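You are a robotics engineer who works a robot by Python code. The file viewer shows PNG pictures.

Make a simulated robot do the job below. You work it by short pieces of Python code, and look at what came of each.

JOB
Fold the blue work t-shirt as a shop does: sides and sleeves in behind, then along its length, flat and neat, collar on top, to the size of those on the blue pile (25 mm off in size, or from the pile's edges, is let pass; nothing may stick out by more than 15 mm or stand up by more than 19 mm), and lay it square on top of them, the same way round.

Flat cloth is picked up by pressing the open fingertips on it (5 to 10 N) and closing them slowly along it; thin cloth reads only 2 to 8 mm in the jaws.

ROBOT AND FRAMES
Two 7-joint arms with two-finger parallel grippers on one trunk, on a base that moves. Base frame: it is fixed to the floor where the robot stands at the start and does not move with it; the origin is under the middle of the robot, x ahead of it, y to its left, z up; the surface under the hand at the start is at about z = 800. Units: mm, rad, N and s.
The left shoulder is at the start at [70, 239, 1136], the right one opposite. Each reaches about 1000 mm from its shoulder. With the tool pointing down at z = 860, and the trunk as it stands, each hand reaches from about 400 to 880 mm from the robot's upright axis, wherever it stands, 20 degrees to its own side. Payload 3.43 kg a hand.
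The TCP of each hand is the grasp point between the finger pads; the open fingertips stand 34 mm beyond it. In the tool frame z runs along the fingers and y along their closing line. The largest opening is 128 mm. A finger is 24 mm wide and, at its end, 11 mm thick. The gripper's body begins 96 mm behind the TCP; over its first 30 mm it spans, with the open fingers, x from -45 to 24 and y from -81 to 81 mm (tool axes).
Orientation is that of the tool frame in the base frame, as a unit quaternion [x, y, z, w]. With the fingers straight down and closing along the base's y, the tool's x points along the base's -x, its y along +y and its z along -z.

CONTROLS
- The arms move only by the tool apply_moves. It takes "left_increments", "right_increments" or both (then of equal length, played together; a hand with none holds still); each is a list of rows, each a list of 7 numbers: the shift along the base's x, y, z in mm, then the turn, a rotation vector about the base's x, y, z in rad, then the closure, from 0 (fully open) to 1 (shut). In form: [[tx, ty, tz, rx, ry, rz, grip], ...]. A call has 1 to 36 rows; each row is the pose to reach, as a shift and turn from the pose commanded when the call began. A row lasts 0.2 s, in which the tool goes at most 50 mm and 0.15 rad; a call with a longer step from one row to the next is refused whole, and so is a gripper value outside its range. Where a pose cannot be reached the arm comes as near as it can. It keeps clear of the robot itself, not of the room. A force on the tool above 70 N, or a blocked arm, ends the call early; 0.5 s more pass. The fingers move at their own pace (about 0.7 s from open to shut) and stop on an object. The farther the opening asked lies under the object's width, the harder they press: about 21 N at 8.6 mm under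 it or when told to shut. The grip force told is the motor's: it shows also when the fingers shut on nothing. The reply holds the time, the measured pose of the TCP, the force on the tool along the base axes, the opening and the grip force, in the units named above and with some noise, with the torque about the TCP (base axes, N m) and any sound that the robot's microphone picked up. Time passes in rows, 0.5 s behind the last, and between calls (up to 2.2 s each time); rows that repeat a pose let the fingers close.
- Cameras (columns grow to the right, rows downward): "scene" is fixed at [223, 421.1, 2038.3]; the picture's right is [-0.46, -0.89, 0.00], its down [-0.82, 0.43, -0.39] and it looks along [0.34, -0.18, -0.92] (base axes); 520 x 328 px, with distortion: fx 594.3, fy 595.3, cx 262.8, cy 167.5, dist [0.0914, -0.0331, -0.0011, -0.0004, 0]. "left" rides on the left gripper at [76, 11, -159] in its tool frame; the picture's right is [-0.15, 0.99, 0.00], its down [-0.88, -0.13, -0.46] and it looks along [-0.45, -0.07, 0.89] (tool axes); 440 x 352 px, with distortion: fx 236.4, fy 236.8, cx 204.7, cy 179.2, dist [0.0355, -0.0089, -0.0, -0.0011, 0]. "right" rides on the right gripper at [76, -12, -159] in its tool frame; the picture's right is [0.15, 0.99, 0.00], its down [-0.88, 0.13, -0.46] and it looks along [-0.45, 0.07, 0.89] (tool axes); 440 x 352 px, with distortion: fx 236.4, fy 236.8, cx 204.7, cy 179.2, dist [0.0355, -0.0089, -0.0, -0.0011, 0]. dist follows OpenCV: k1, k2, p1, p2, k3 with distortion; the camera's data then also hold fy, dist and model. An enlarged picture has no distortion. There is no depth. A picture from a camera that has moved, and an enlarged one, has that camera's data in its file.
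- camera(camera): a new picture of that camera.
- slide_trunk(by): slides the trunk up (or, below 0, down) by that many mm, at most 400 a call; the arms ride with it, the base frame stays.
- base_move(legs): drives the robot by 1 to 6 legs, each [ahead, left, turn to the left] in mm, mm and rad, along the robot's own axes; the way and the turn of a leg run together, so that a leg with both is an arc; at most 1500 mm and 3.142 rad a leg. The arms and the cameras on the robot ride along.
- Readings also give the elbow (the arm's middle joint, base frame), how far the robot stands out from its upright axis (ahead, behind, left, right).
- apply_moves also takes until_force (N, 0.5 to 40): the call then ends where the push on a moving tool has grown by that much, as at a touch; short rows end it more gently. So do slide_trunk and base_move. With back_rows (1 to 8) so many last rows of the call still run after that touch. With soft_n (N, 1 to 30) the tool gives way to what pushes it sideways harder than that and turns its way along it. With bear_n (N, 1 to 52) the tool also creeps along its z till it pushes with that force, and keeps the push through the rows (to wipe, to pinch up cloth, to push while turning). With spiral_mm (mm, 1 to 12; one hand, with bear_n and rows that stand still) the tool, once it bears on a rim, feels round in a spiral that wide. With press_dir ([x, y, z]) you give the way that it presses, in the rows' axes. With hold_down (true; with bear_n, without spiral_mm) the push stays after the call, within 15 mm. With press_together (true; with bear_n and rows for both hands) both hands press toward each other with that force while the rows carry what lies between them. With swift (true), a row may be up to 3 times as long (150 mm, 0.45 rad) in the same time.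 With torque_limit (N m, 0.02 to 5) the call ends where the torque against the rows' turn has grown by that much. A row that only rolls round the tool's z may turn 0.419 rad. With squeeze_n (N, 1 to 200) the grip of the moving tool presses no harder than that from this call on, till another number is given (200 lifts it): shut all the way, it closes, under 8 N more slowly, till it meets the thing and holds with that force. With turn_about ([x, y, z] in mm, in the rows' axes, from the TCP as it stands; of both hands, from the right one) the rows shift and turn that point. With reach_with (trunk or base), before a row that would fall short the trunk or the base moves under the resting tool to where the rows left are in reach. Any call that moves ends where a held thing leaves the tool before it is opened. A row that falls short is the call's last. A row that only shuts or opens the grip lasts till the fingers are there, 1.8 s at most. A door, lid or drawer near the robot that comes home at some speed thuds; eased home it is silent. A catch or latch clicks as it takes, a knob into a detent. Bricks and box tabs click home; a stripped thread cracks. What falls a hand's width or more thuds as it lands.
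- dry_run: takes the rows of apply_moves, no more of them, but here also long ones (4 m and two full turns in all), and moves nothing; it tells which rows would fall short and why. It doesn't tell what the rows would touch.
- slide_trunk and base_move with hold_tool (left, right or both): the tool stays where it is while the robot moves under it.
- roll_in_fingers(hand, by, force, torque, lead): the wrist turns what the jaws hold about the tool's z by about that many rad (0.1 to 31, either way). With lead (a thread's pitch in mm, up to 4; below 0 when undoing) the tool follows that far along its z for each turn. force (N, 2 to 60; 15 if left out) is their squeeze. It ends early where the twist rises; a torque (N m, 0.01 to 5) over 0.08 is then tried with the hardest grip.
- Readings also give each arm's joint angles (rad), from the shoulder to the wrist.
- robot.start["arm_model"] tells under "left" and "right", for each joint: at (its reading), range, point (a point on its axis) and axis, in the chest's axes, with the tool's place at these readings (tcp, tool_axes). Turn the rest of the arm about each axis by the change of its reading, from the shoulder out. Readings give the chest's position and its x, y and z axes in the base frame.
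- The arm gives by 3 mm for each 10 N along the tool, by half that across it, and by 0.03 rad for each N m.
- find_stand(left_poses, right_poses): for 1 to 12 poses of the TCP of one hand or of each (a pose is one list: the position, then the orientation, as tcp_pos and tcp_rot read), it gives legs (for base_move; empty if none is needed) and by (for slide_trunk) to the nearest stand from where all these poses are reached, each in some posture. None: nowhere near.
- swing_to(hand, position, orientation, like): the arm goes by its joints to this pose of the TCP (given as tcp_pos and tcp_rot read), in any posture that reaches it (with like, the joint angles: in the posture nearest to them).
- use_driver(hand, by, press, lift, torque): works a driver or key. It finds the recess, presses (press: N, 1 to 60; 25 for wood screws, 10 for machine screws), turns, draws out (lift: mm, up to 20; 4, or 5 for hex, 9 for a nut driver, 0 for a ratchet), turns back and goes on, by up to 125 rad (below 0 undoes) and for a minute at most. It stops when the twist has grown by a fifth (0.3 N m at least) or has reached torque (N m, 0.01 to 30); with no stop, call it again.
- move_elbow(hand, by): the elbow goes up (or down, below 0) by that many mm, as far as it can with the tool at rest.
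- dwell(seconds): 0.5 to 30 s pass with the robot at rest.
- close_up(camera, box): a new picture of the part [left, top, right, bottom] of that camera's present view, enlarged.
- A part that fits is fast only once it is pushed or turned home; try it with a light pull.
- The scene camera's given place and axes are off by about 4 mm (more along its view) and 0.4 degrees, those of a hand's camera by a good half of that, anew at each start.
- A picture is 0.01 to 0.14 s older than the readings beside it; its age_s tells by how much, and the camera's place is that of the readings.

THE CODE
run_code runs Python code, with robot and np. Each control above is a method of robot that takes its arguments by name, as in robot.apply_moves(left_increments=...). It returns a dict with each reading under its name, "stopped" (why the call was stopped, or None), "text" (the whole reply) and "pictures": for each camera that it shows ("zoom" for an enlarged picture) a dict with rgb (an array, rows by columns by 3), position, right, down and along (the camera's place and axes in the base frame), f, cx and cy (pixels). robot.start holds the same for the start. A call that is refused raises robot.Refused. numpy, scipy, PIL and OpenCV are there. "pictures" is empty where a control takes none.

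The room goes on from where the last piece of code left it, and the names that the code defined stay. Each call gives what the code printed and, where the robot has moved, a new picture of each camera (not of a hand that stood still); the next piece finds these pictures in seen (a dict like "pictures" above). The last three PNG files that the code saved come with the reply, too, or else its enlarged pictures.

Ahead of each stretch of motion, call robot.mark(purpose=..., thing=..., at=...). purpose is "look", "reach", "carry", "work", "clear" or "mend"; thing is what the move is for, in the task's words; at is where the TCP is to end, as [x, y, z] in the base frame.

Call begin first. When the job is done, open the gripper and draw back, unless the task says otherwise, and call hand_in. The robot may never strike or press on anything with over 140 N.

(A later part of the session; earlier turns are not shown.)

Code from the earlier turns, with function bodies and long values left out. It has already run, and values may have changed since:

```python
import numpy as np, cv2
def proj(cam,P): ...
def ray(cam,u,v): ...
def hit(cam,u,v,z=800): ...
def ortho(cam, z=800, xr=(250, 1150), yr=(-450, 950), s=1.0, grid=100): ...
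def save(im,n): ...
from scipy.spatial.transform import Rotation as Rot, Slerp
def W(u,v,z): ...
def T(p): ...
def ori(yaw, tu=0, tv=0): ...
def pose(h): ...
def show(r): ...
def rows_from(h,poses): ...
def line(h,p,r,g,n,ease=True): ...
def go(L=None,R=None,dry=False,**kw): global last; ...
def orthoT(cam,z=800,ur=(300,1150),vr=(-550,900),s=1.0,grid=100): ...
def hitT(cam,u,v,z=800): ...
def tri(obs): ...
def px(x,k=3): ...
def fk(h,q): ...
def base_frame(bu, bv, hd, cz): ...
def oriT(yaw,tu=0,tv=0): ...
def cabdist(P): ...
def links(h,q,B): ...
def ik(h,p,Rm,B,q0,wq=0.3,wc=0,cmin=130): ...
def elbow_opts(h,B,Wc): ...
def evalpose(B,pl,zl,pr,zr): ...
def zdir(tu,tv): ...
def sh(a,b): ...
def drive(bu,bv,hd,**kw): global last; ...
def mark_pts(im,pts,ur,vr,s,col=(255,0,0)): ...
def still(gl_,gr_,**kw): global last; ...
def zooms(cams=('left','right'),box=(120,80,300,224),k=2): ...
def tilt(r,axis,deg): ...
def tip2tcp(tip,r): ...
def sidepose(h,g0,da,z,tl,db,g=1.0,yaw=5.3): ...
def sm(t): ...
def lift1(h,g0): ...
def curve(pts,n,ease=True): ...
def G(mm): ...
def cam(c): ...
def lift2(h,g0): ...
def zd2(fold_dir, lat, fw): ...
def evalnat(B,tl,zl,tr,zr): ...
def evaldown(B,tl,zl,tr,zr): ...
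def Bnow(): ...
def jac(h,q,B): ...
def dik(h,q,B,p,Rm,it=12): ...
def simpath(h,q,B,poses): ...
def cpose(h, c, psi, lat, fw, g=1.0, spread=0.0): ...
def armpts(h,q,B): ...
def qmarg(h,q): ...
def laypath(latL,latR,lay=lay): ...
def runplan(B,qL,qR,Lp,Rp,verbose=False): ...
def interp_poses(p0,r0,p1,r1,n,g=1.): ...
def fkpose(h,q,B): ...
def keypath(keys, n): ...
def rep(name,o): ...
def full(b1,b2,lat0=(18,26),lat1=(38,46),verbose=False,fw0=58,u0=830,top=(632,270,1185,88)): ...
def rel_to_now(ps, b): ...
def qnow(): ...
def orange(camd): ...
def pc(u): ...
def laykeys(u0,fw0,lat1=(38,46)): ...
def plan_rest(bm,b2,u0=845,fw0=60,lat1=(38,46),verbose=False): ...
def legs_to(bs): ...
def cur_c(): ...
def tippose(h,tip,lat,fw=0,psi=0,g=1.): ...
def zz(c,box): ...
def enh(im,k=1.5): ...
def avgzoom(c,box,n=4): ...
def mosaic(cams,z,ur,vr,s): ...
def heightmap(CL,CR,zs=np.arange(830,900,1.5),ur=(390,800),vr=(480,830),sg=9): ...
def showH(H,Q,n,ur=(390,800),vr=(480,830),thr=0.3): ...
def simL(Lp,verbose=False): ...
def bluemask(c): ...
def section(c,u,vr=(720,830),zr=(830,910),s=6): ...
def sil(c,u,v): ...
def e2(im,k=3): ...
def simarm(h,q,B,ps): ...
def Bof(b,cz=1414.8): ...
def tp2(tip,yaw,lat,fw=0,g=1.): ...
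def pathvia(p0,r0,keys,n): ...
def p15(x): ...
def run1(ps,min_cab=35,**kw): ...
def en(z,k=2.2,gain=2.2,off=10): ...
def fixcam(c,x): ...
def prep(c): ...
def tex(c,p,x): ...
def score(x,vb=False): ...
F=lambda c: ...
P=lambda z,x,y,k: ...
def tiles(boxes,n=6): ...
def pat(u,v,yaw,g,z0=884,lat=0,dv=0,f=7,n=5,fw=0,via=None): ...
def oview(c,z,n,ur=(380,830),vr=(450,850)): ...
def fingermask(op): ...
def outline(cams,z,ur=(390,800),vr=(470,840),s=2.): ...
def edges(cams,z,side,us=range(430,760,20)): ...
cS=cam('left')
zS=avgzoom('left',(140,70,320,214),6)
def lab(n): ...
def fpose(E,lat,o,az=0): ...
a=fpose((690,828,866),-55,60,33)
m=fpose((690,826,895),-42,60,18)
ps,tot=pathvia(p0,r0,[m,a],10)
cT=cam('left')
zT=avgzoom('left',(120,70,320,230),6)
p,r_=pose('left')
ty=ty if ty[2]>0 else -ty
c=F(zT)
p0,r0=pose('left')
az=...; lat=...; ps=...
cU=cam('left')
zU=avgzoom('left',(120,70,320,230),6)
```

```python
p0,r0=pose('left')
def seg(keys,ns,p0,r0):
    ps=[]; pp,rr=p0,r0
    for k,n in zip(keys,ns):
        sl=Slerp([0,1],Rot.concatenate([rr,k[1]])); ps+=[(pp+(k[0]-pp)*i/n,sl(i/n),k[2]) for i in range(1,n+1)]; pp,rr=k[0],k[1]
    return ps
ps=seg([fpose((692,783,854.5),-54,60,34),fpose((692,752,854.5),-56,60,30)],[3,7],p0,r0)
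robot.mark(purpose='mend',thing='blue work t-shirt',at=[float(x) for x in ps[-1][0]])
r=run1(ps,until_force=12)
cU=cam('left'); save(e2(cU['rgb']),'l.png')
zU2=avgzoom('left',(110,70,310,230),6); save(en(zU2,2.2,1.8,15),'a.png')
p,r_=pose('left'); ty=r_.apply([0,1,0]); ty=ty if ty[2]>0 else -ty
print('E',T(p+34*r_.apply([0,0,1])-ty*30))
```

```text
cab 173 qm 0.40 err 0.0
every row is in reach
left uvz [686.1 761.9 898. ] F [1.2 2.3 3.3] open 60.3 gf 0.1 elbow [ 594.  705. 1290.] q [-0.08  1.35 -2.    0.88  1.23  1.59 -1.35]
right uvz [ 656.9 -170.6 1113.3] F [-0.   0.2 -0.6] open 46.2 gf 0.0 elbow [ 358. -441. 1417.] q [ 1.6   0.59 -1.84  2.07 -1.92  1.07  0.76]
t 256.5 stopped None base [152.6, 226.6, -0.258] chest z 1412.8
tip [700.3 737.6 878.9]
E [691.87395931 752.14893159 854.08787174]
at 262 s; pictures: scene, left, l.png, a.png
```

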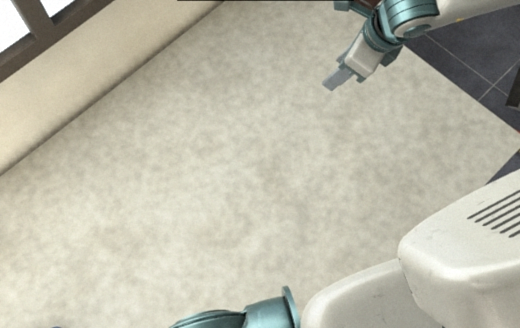

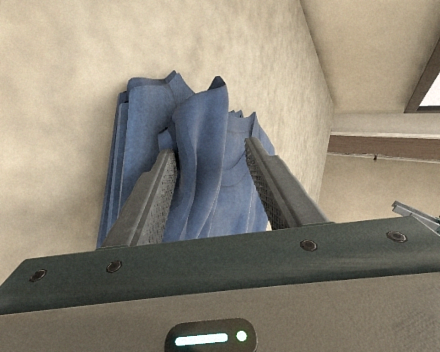

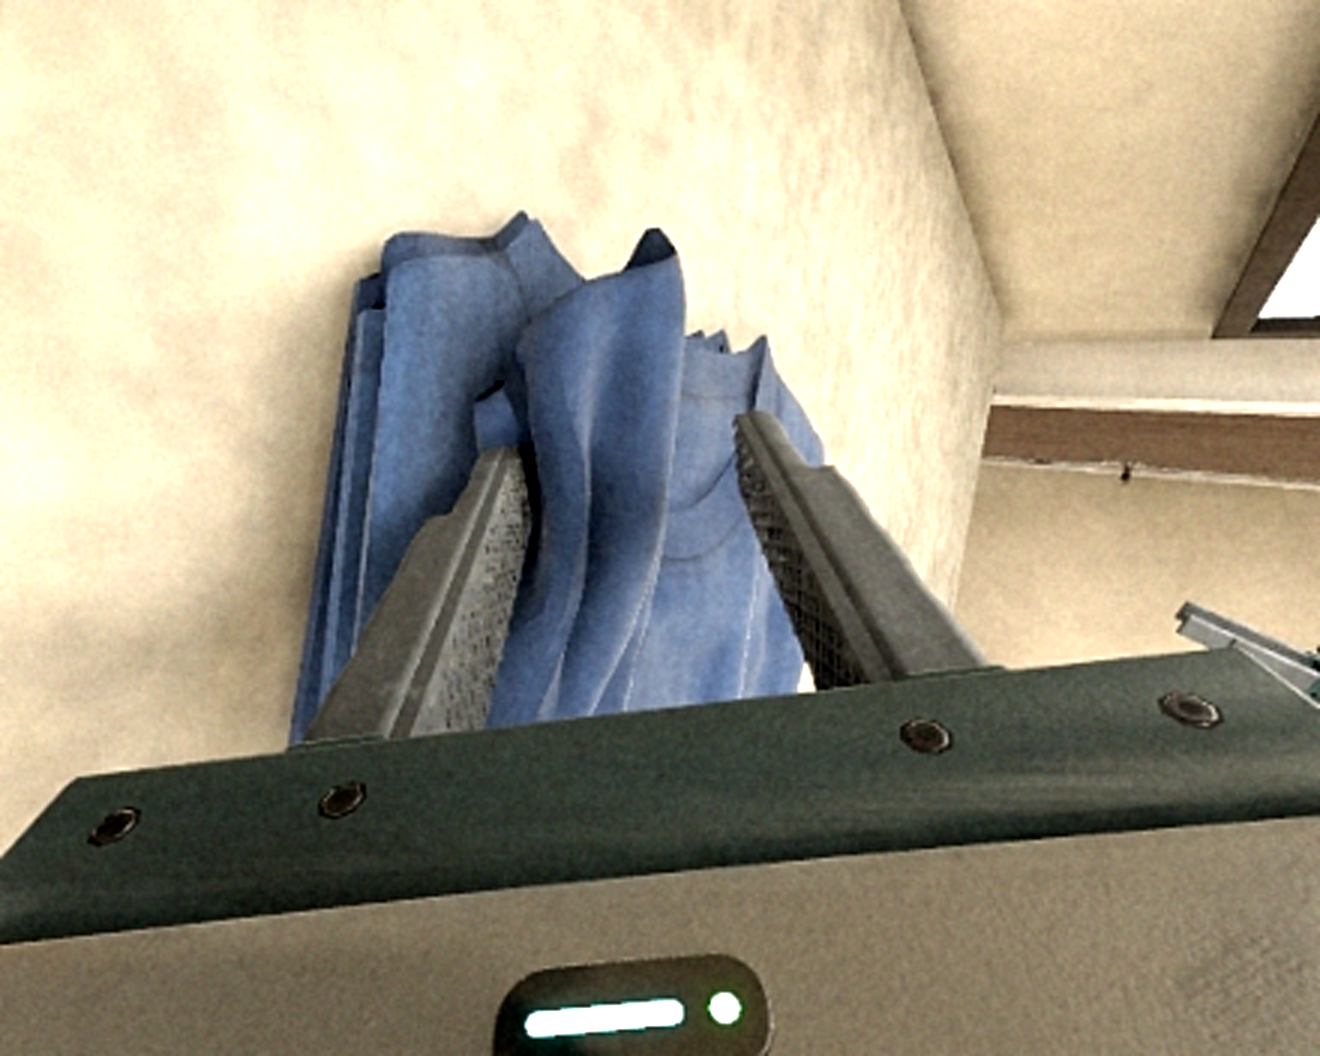

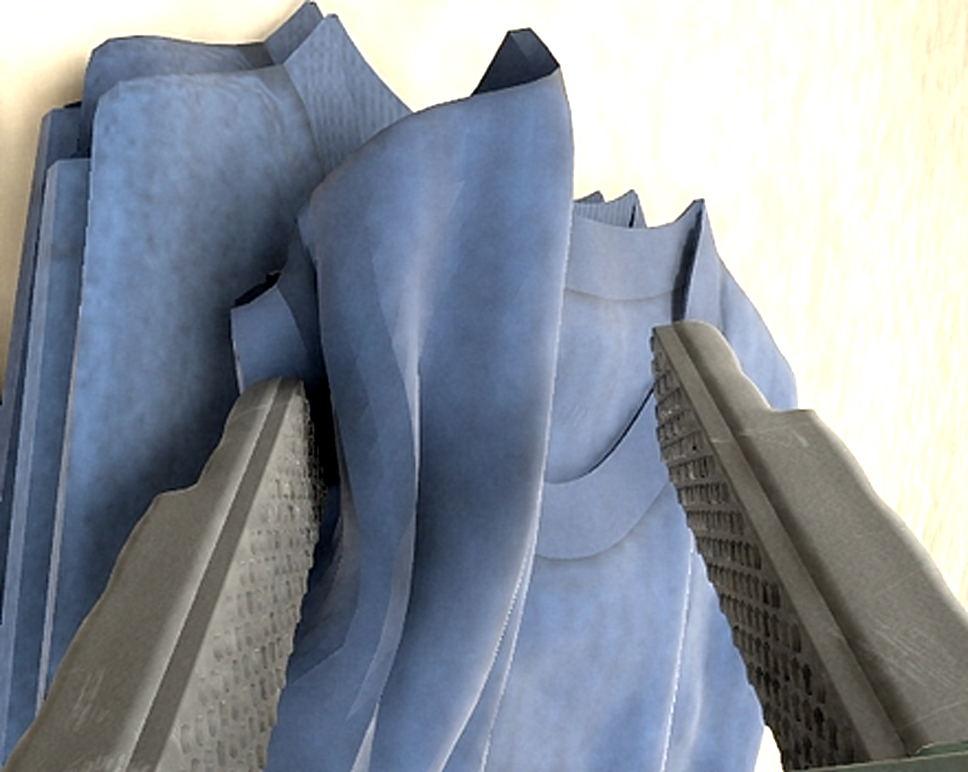

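```python
p0,r0=pose('left')
ps=seg([fpose((692,753,860),-56,60,30),fpose((684,772,870),-55,60,31),fpose((672,800,888),-50,60,28)],[3,6,4],p0,r0)
robot.mark(purpose='mend',thing='blue work t-shirt',at=[float(x) for x in ps[-1][0]])
r=run1(ps)
cV=cam('left'); print(T(cV['position'])); save(e2(cV['rgb']),'l.png')
zV=avgzoom('left',(90,50,290,210),6); save(en(zV,2.2,1.8,15),'a.png')
```

```text
cab 176 qm 0.39 err 0.1
every row is in reach
left uvz [669.2 805.6 932.5] F [1.6 1.4 2.2] open 60.3 gf 0.1 elbow [ 594.  714. 1319.] q [-0.14  1.41 -2.03  0.87  1.2   1.6  -1.34]
right uvz [ 656.8 -170.6 1113.4] F [ 0.1 -0.  -0.5] open 46.2 gf 0.0 elbow [ 358. -441. 1416.] q [ 1.6   0.59 -1.84  2.07 -1.92  1.07  0.76]
t 265.8 stopped None base [152.6, 226.6, -0.258] chest z 1412.8
tip [681.2 782.5 910.6]
[ 684.29567431  942.61928694 1044.4       ]
at 267 s; pictures: scene, left, l.png, a.png
```

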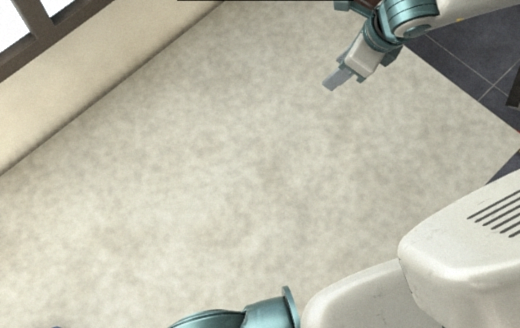

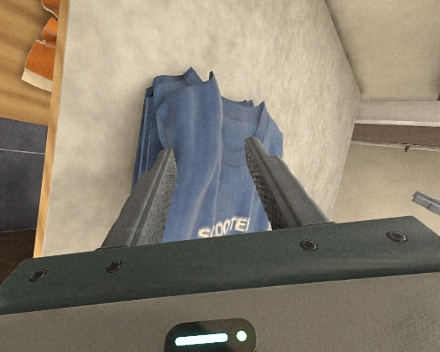

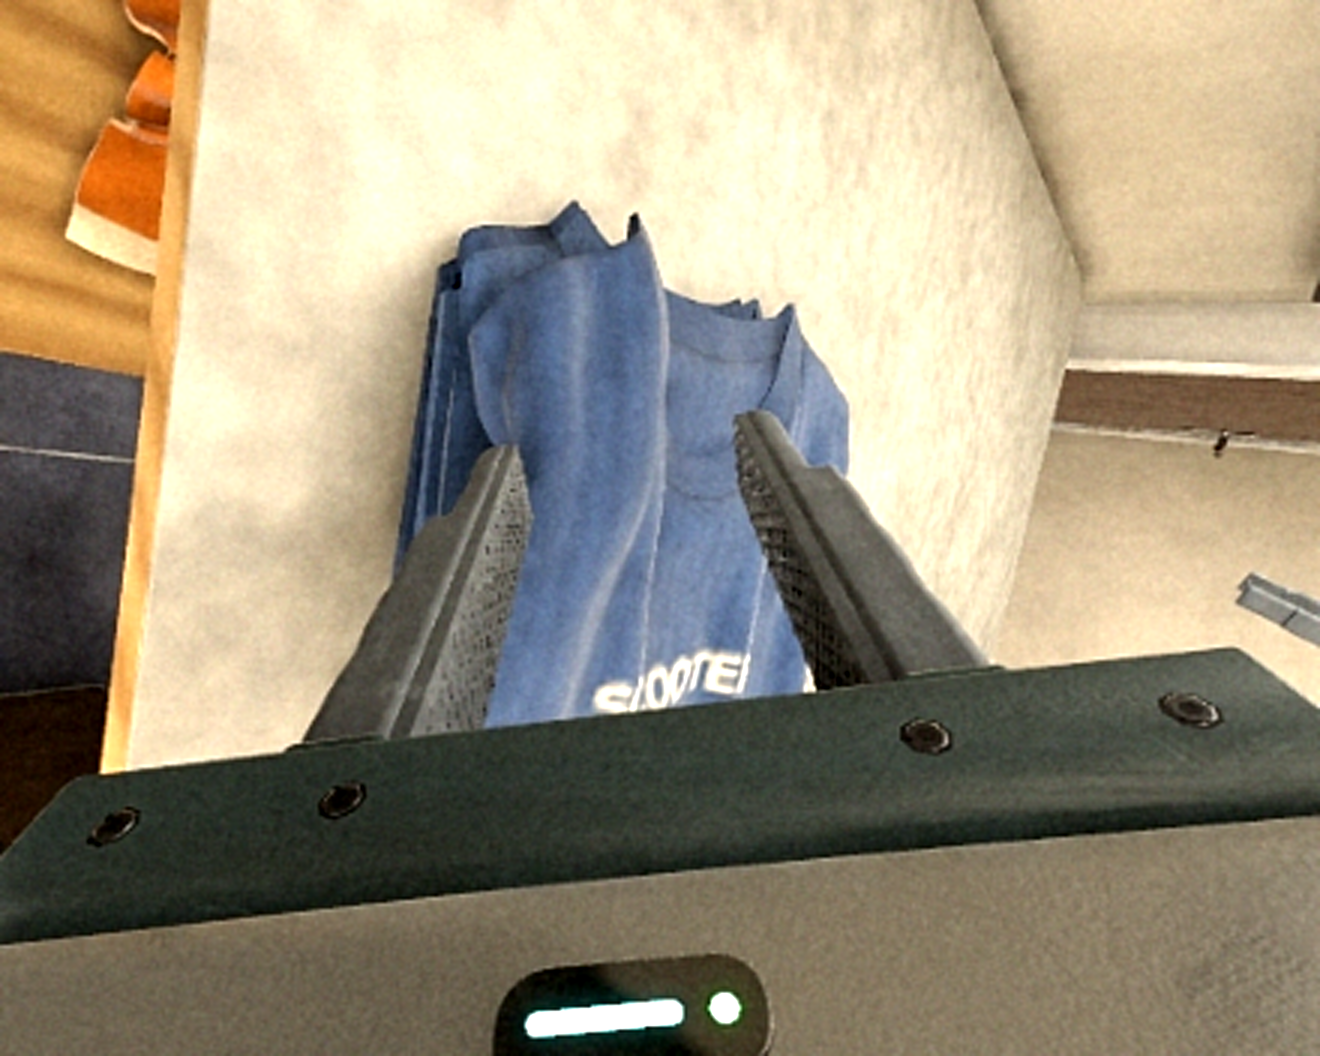

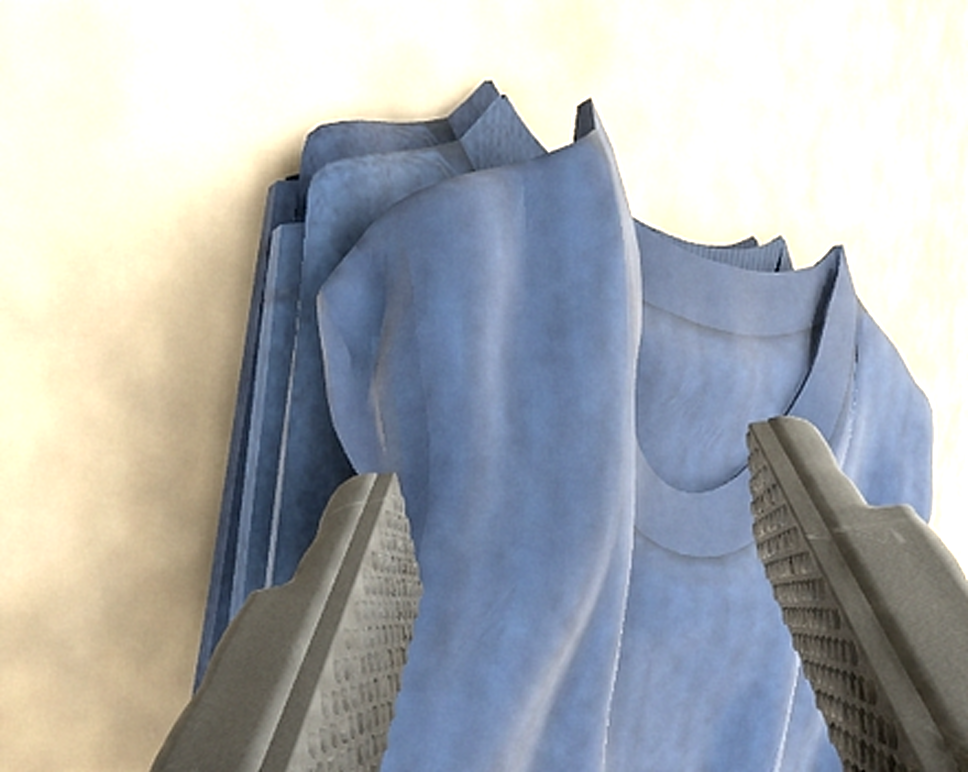

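```python
p0,r0=pose('left'); g=G(60)
TV=tiles([(130,60,260,164),(150,140,280,244)])
k=tp2((660,775,925),180,-12,0,g)
ps=interp_poses(p0,r0,k[0],k[1],9,g)
robot.mark(purpose='mend',thing='blue work t-shirt',at=[float(x) for x in k[0]])
r=run1(ps)
cW=cam('left'); print(T(cW['position'])); save(e2(cW['rgb']),'l.png')
zW=avgzoom('left',(120,20,340,196),6); save(en(zW,2.2,1.8,15),'a.png')
TW=tiles([(130,30,260,134),(230,30,360,134),(140,120,270,224),(250,120,380,224)])
H,Q,sc=heightmap(TV,TW,sg=6,zs=np.arange(830,905,1.5)); showH(H,Q,'h.png',thr=0.3)
```

```text
cab 179 qm 0.48 err 0.0
every row is in reach
left uvz [659.7 781.6 958.9] F [1.4 1.2 0.7] open 60.3 gf 0.1 elbow [ 613.  705. 1504.] q [ 0.04  1.86 -1.69  1.57  0.38  0.51 -1.42]
right uvz [ 657.  -171.  1113.2] F [-0.  -0.1 -0.7] open 46.2 gf 0.1 elbow [ 358. -441. 1416.] q [ 1.6   0.58 -1.84  2.07 -1.92  1.07  0.76]
t 268.8 stopped None base [152.6, 226.6, -0.258] chest z 1412.6
tip [659.9 774.3 925.7]
[ 735.81024713  804.31462763 1118.1       ]
at 269 s; pictures: scene, left, l.png, a.png, h.png
```

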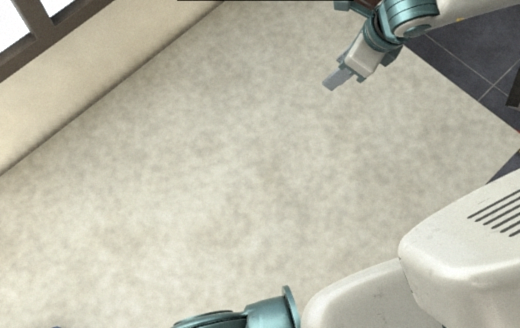

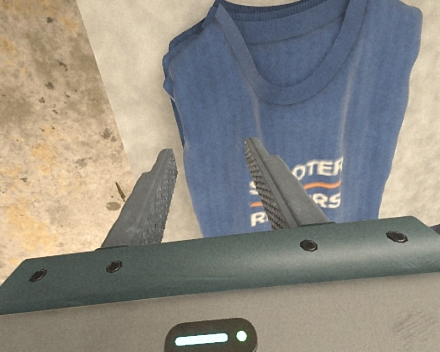

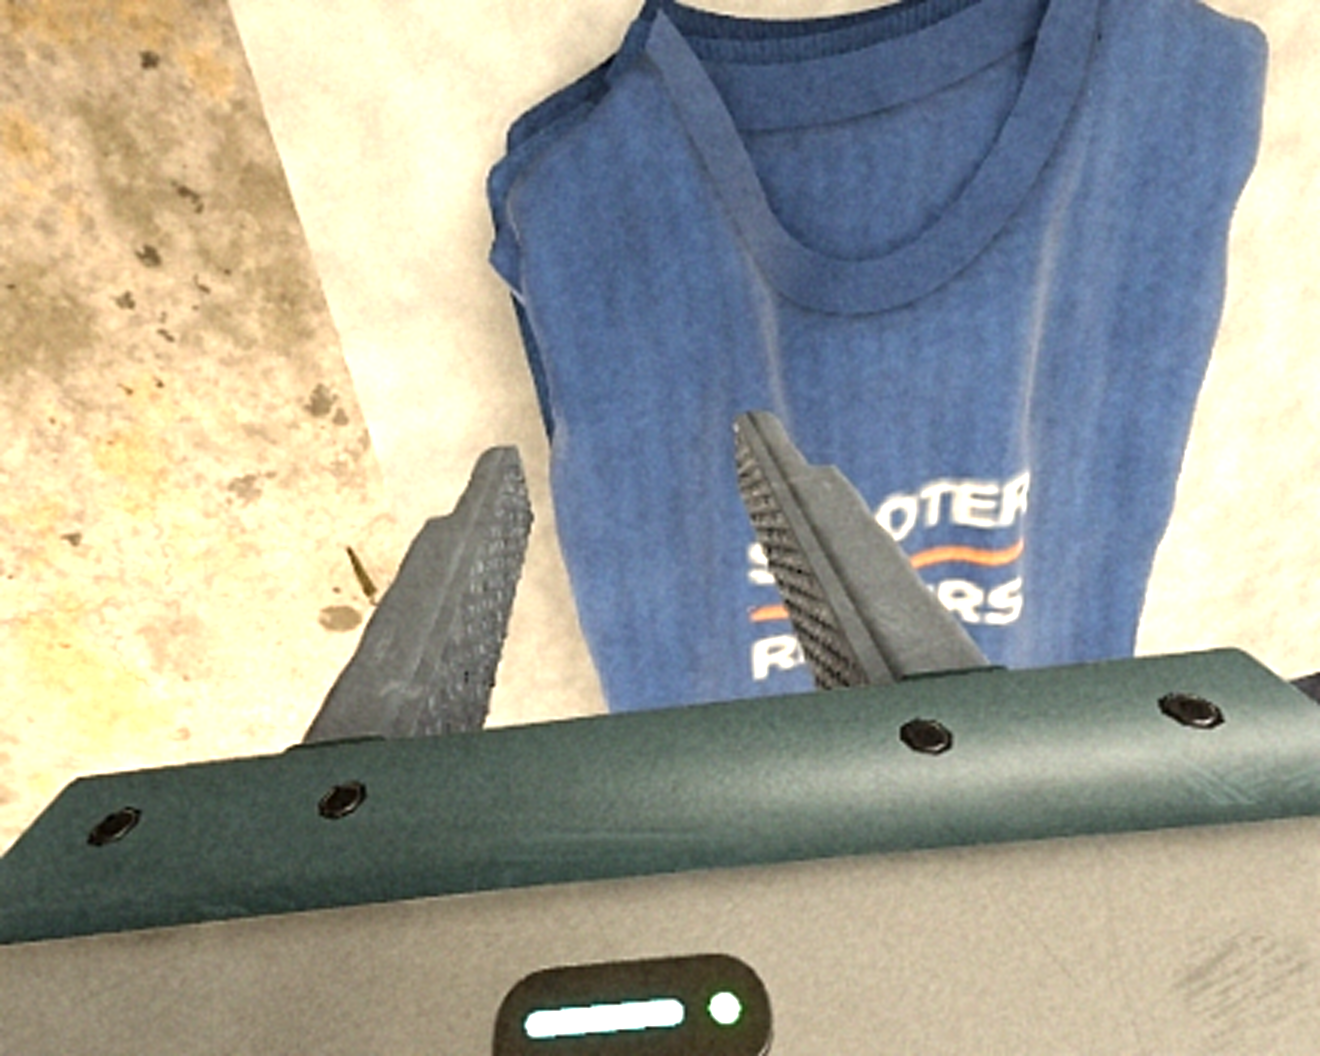

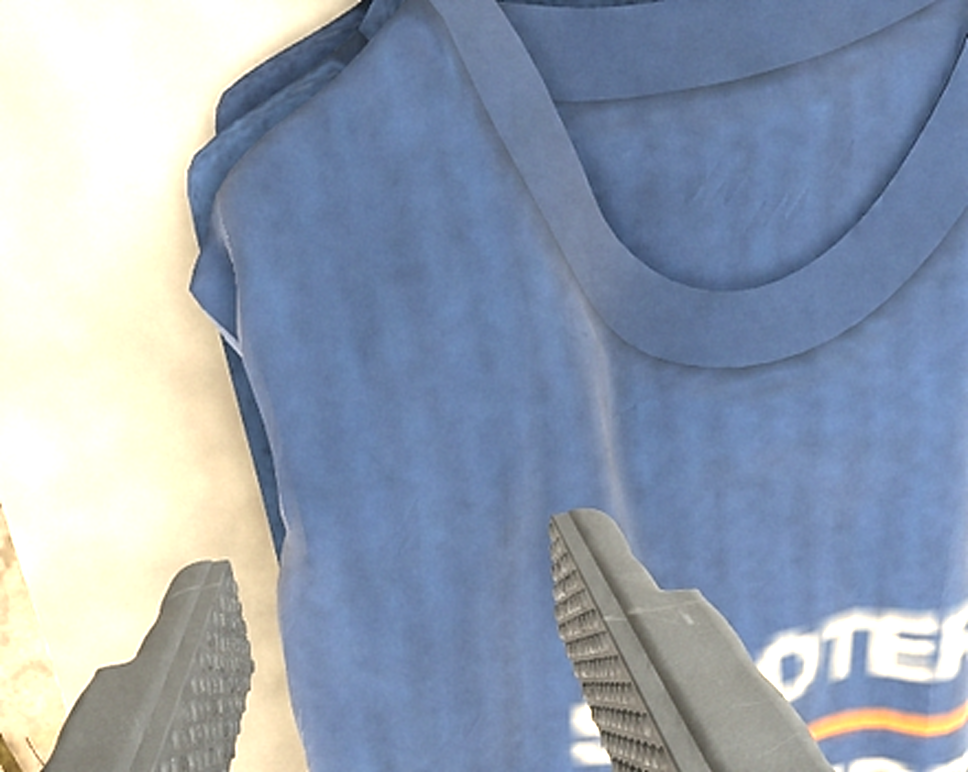

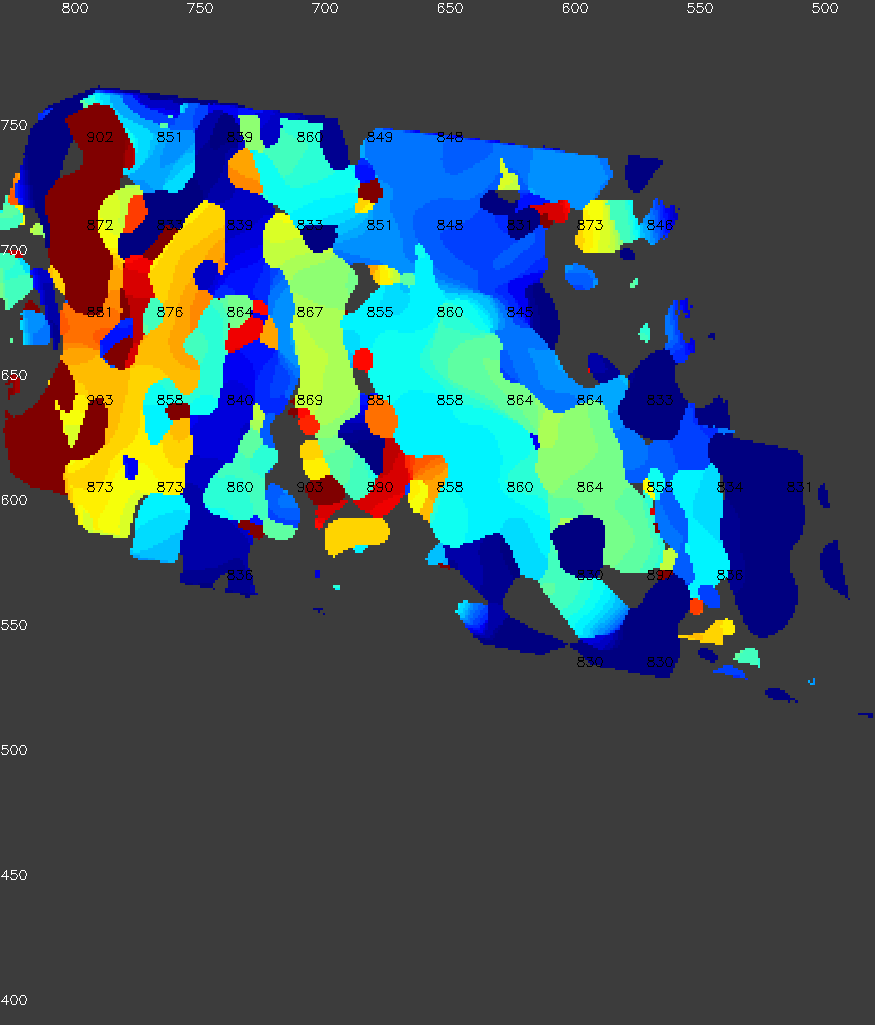

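```python
print('corner',tri([P(zW,191,290,2.2),P(zV,318,296,2.2)]))
print('neck',tri([(F(cW),px(660),px(8)),P(zV,590,99,2.2)]))
for pt in [(216,205),(238,290),(242,355),(268,430),(286,520),(280,590),(296,710)]:
    print(pt,[hitT(*P(zW,*pt,2.2),z).round().tolist() for z in (855,870)])
for pt in [(330,400),(355,470)]:
    print('V',pt,[hitT(*P(zV,*pt,2.2),z).round().tolist() for z in (843,850,857)])
for pt in [(375,400),(390,300),(490,200),(492,400),(520,200),(640,300),(620,500),(560,650)]:
    print('V ridge',pt,[hitT(*P(zV,*pt,2.2),z).round().tolist() for z in (865,875,885)])
oview(cW,865,'o.png')
```

```text
corner (array([714.7, 797.3, 848.6]), [0.4, 0.4])
neck (array([778. , 728.9, 850.9]), [0.1, 0.1])
(216, 205) [[732.0, 788.0, 855.0], [732.0, 789.0, 870.0]]
(238, 290) [[714.0, 787.0, 855.0], [715.0, 788.0, 870.0]]
(242, 355) [[699.0, 789.0, 855.0], [702.0, 790.0, 870.0]]
(268, 430) [[681.0, 786.0, 855.0], [684.0, 788.0, 870.0]]
(286, 520) [[658.0, 786.0, 855.0], [662.0, 787.0, 870.0]]
(280, 590) [[639.0, 791.0, 855.0], [645.0, 792.0, 870.0]]
(296, 710) [[604.0, 794.0, 855.0], [611.0, 794.0, 870.0]]
V (330, 400) [[695.0, 786.0, 843.0], [695.0, 791.0, 850.0], [694.0, 797.0, 857.0]]
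V (355, 470) [[681.0, 776.0, 843.0], [681.0, 782.0, 850.0], [681.0, 788.0, 857.0]]
V ridge (375, 400) [[696.0, 792.0, 865.0], [695.0, 801.0, 875.0], [694.0, 810.0, 885.0]]
V ridge (390, 300) [[715.0, 793.0, 865.0], [713.0, 801.0, 875.0], [711.0, 810.0, 885.0]]
V ridge (490, 200) [[741.0, 770.0, 865.0], [738.0, 780.0, 875.0], [735.0, 790.0, 885.0]]
V ridge (492, 400) [[702.0, 760.0, 865.0], [700.0, 770.0, 875.0], [699.0, 781.0, 885.0]]
V ridge (520, 200) [[744.0, 761.0, 865.0], [740.0, 772.0, 875.0], [737.0, 782.0, 885.0]]
V ridge (640, 300) [[734.0, 714.0, 865.0], [731.0, 727.0, 875.0], [729.0, 740.0, 885.0]]
V ridge (620, 500) [[685.0, 707.0, 865.0], [685.0, 720.0, 875.0], [685.0, 734.0, 885.0]]
V ridge (560, 650) [[646.0, 720.0, 865.0], [648.0, 733.0, 875.0], [650.0, 746.0, 885.0]]
at 269 s; pictures: o.png
```

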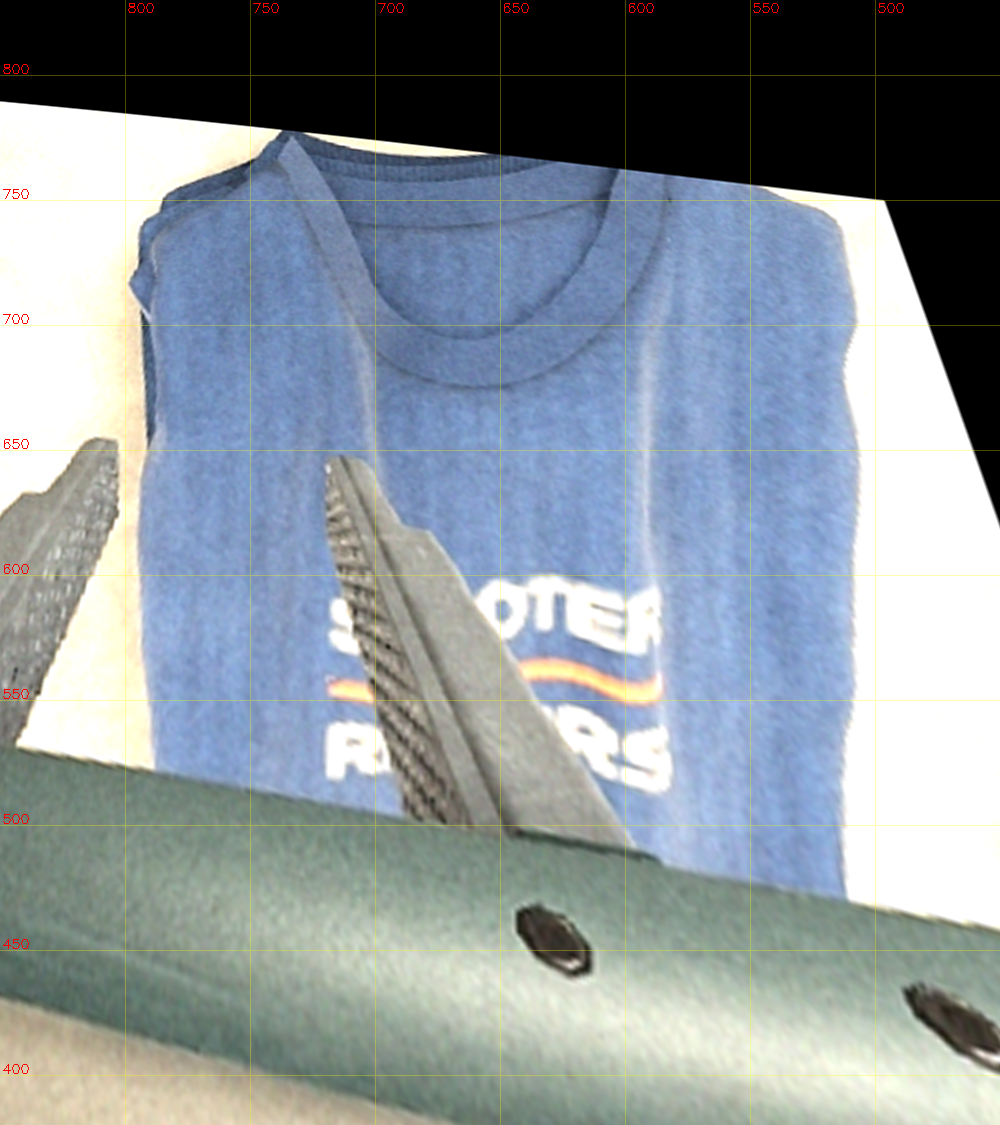

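```python
p0,r0=pose('left')
k=tp2((650,745,930),180,-2,0,g)
ps=interp_poses(p0,r0,k[0],k[1],4,g)
robot.mark(purpose='mend',thing='blue work t-shirt',at=[float(x) for x in k[0]])
r=run1(ps)
cX=cam('left'); print(T(cX['position'])); save(e2(cX['rgb']),'l.png')
TX=tiles([(100,20,230,124),(210,20,340,124),(120,110,250,214),(240,110,370,214),(310,0,440,104),(310,90,440,194)])
H,Q,sc=heightmap(TX,TW,sg=6,zs=np.arange(830,905,1.5)); showH(H,Q,'h.png',thr=0.35)
```

```text
cab 188 qm 0.63 err 0.0
every row is in reach
left uvz [649.8 747.5 963.4] F [1.1 0.8 1.1] open 60.3 gf 0.0 elbow [ 621.  691. 1534.] q [-0.05  1.93 -1.55  1.83  0.33  0.14 -1.34]
right uvz [ 657.1 -170.8 1113.2] F [-0.1  0.  -0.4] open 46.2 gf 0.0 elbow [ 358. -441. 1416.] q [ 1.6   0.58 -1.84  2.07 -1.92  1.07  0.76]
t 270.9 stopped None base [152.6, 226.6, -0.258] chest z 1412.6
tip [649.7 746.2 929.4]
[ 727.19569362  741.59262617 1123.5       ]
at 271 s; pictures: scene, left, l.png, h.png
```

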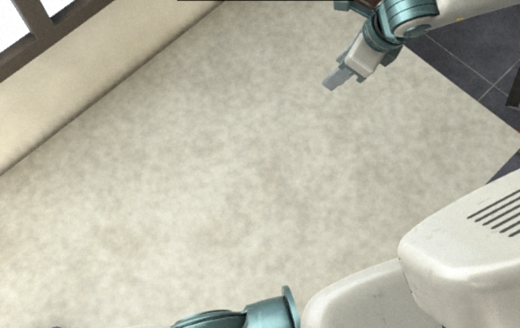

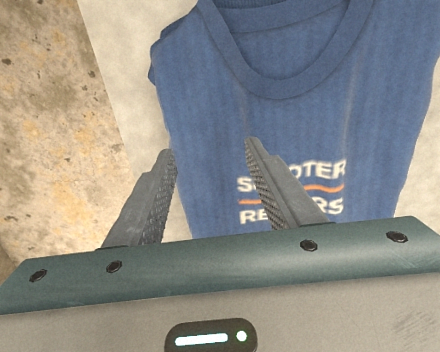

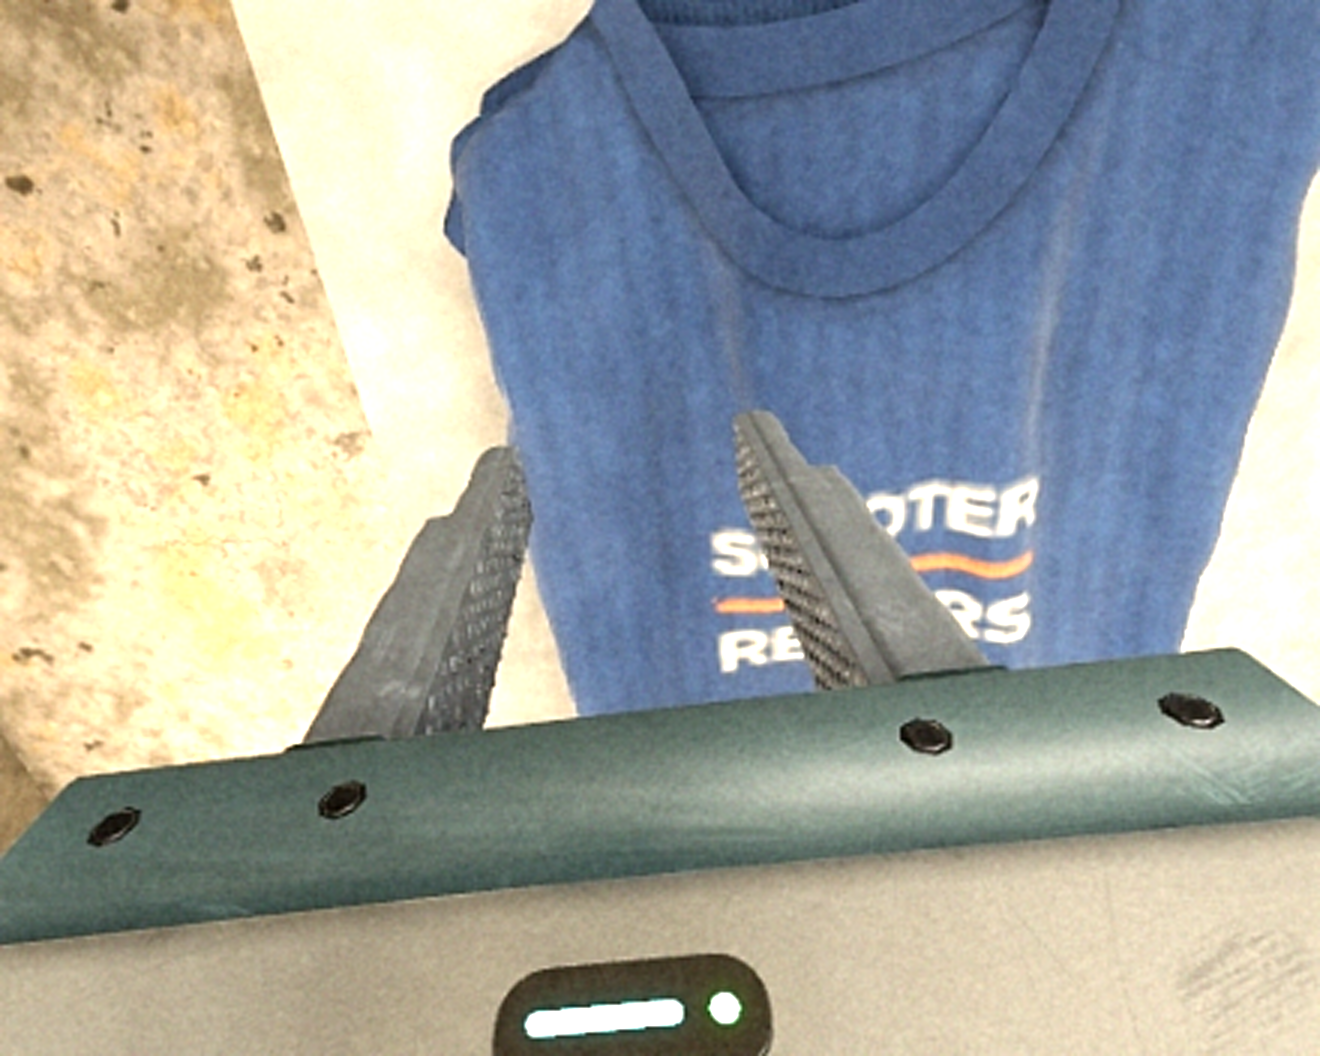

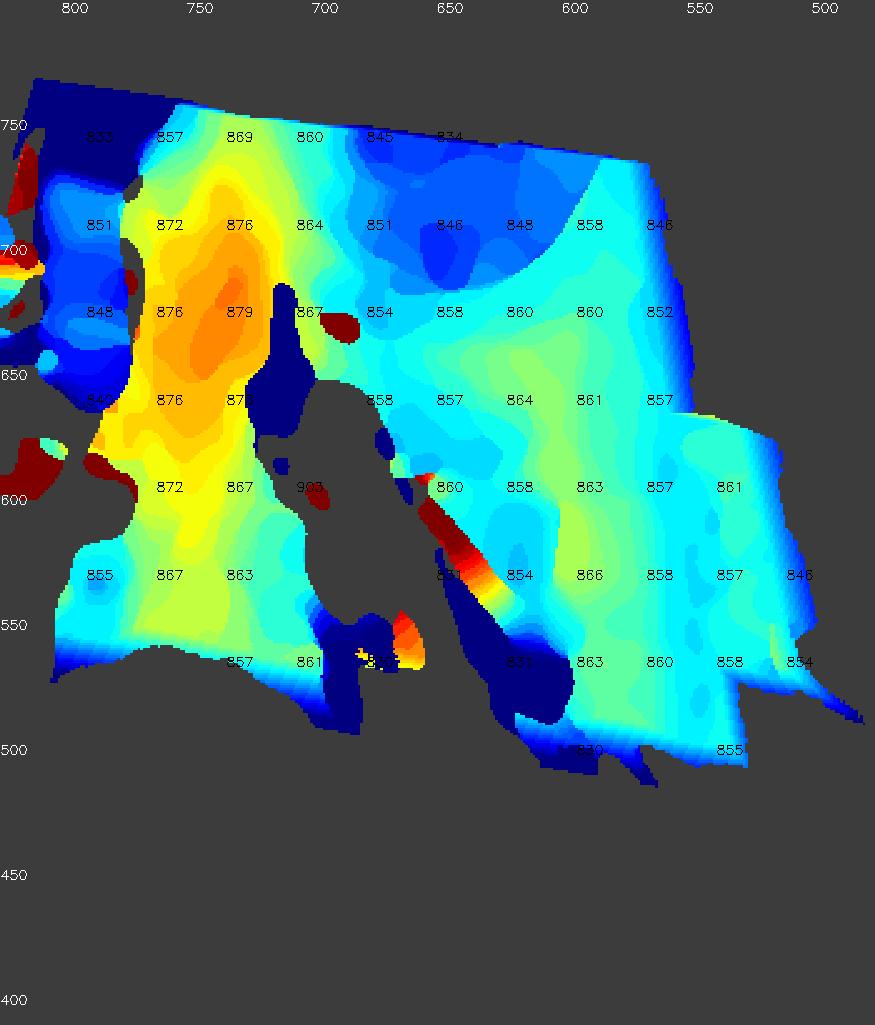

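```python
g=G(13)
r=pat(682,742,180,g,890,0,-2,n=4,fw=0,f=6)
cG=cam('left'); save(e2(cG['rgb']),'l.png')
```

```text
every row is in reach
cab 196 qm 0.65 err 0.0
every row is in reach
left uvz [682.4 741.9 924.3] F [0.7 1.3 1.4] open 12.5 gf 0.1 elbow [ 649.  682. 1496.] q [-0.3   1.85 -1.29  1.76  0.3   0.08 -1.24]
right uvz [ 657.5 -170.9 1113.1] F [-0.1  0.3 -0.3] open 46.2 gf 0.1 elbow [ 358. -441. 1416.] q [ 1.6   0.59 -1.84  2.07 -1.92  1.07  0.76]
t 272.2 stopped None base [152.6, 226.6, -0.256] chest z 1412.6
tip [682.5 742.1 890.3]
left uvz [682.3 739.7 888. ] F [-1.3 -0.3  4.4] open 12.8 gf 0.4 elbow [ 652.  686. 1460.] q [-0.43  1.78 -1.16  1.68  0.26  0.08 -1.19]
right uvz [ 657.4 -170.5 1113. ] F [-0.1 -0.3 -0.2] open 46.2 gf 0.0 elbow [ 358. -440. 1416.] q [ 1.6   0.58 -1.84  2.07 -1.92  1.07  0.76]
t 274.9 stopped stopped in row 11 (left hand): the force on the tool changed by as much as was asked; the commanded pose now lies on the row's line, as far along as the tool got base [152.6, 226.6, -0.256] chest z 1412.5
pat tip [682.1 739.6 854. ]
at 276 s; pictures: scene, left, l.png
```

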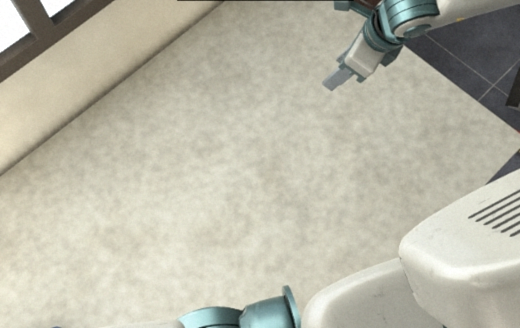

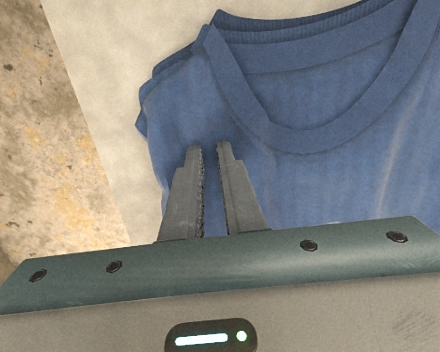

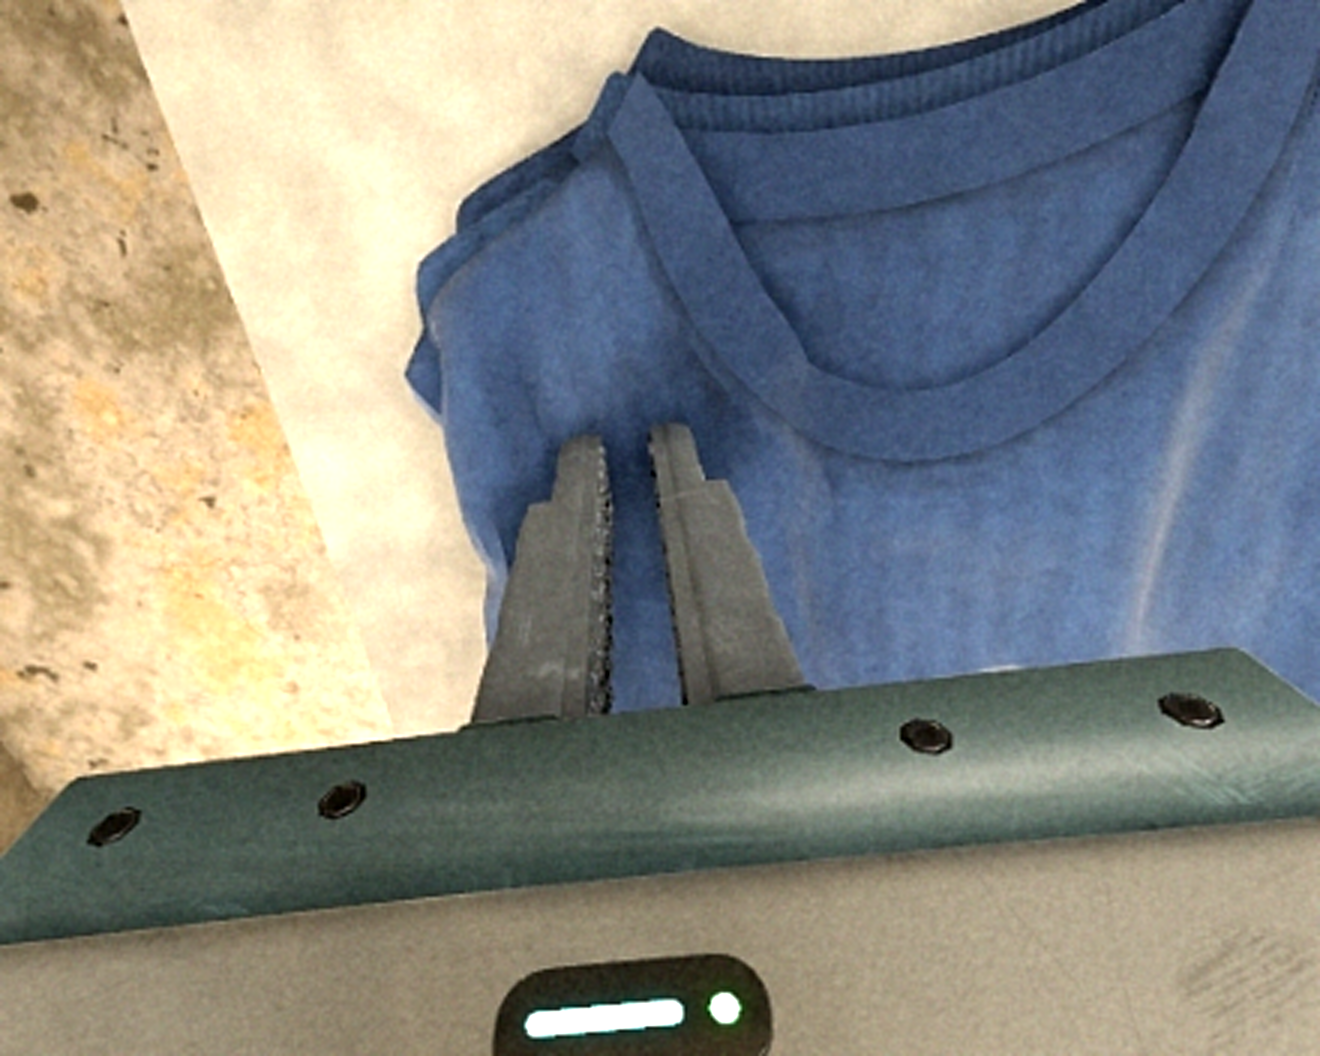

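```python
p0,r0=pose('left')
k1=tp2((682,740,888),180,0,0,g); k=tp2((620,745,935),180,-2,0,G(13))
ps,_=pathvia(p0,r0,[k1,k],7)
robot.mark(purpose='mend',thing='blue work t-shirt',at=[float(x) for x in k[0]])
r=run1(ps)
cY=cam('left'); print(T(cY['position'])); save(e2(cY['rgb']),'l.png')
TY=tiles([(100,0,230,104),(210,0,340,104),(110,90,240,194),(230,90,360,194)])
```

```text
cab 181 qm 0.62 err 0.2
every row is in reach
left uvz [619.2 746.4 969. ] F [1.4 0.3 0.3] open 12.5 gf 0.0 elbow [ 592.  705. 1542.] q [ 0.15  1.96 -1.74  1.9   0.28  0.08 -1.36]
right uvz [ 657.  -170.7 1113.2] F [-0.7 -0.4 -0.1] open 46.2 gf 0.1 elbow [ 358. -441. 1416.] q [ 1.6   0.58 -1.84  2.07 -1.92  1.07  0.76]
t 279.1 stopped None base [152.6, 226.6, -0.258] chest z 1412.6
tip [619.4 745.3 935. ]
[ 695.04072689  739.71163838 1129.8       ]
at 279 s; pictures: scene, left, l.png
```

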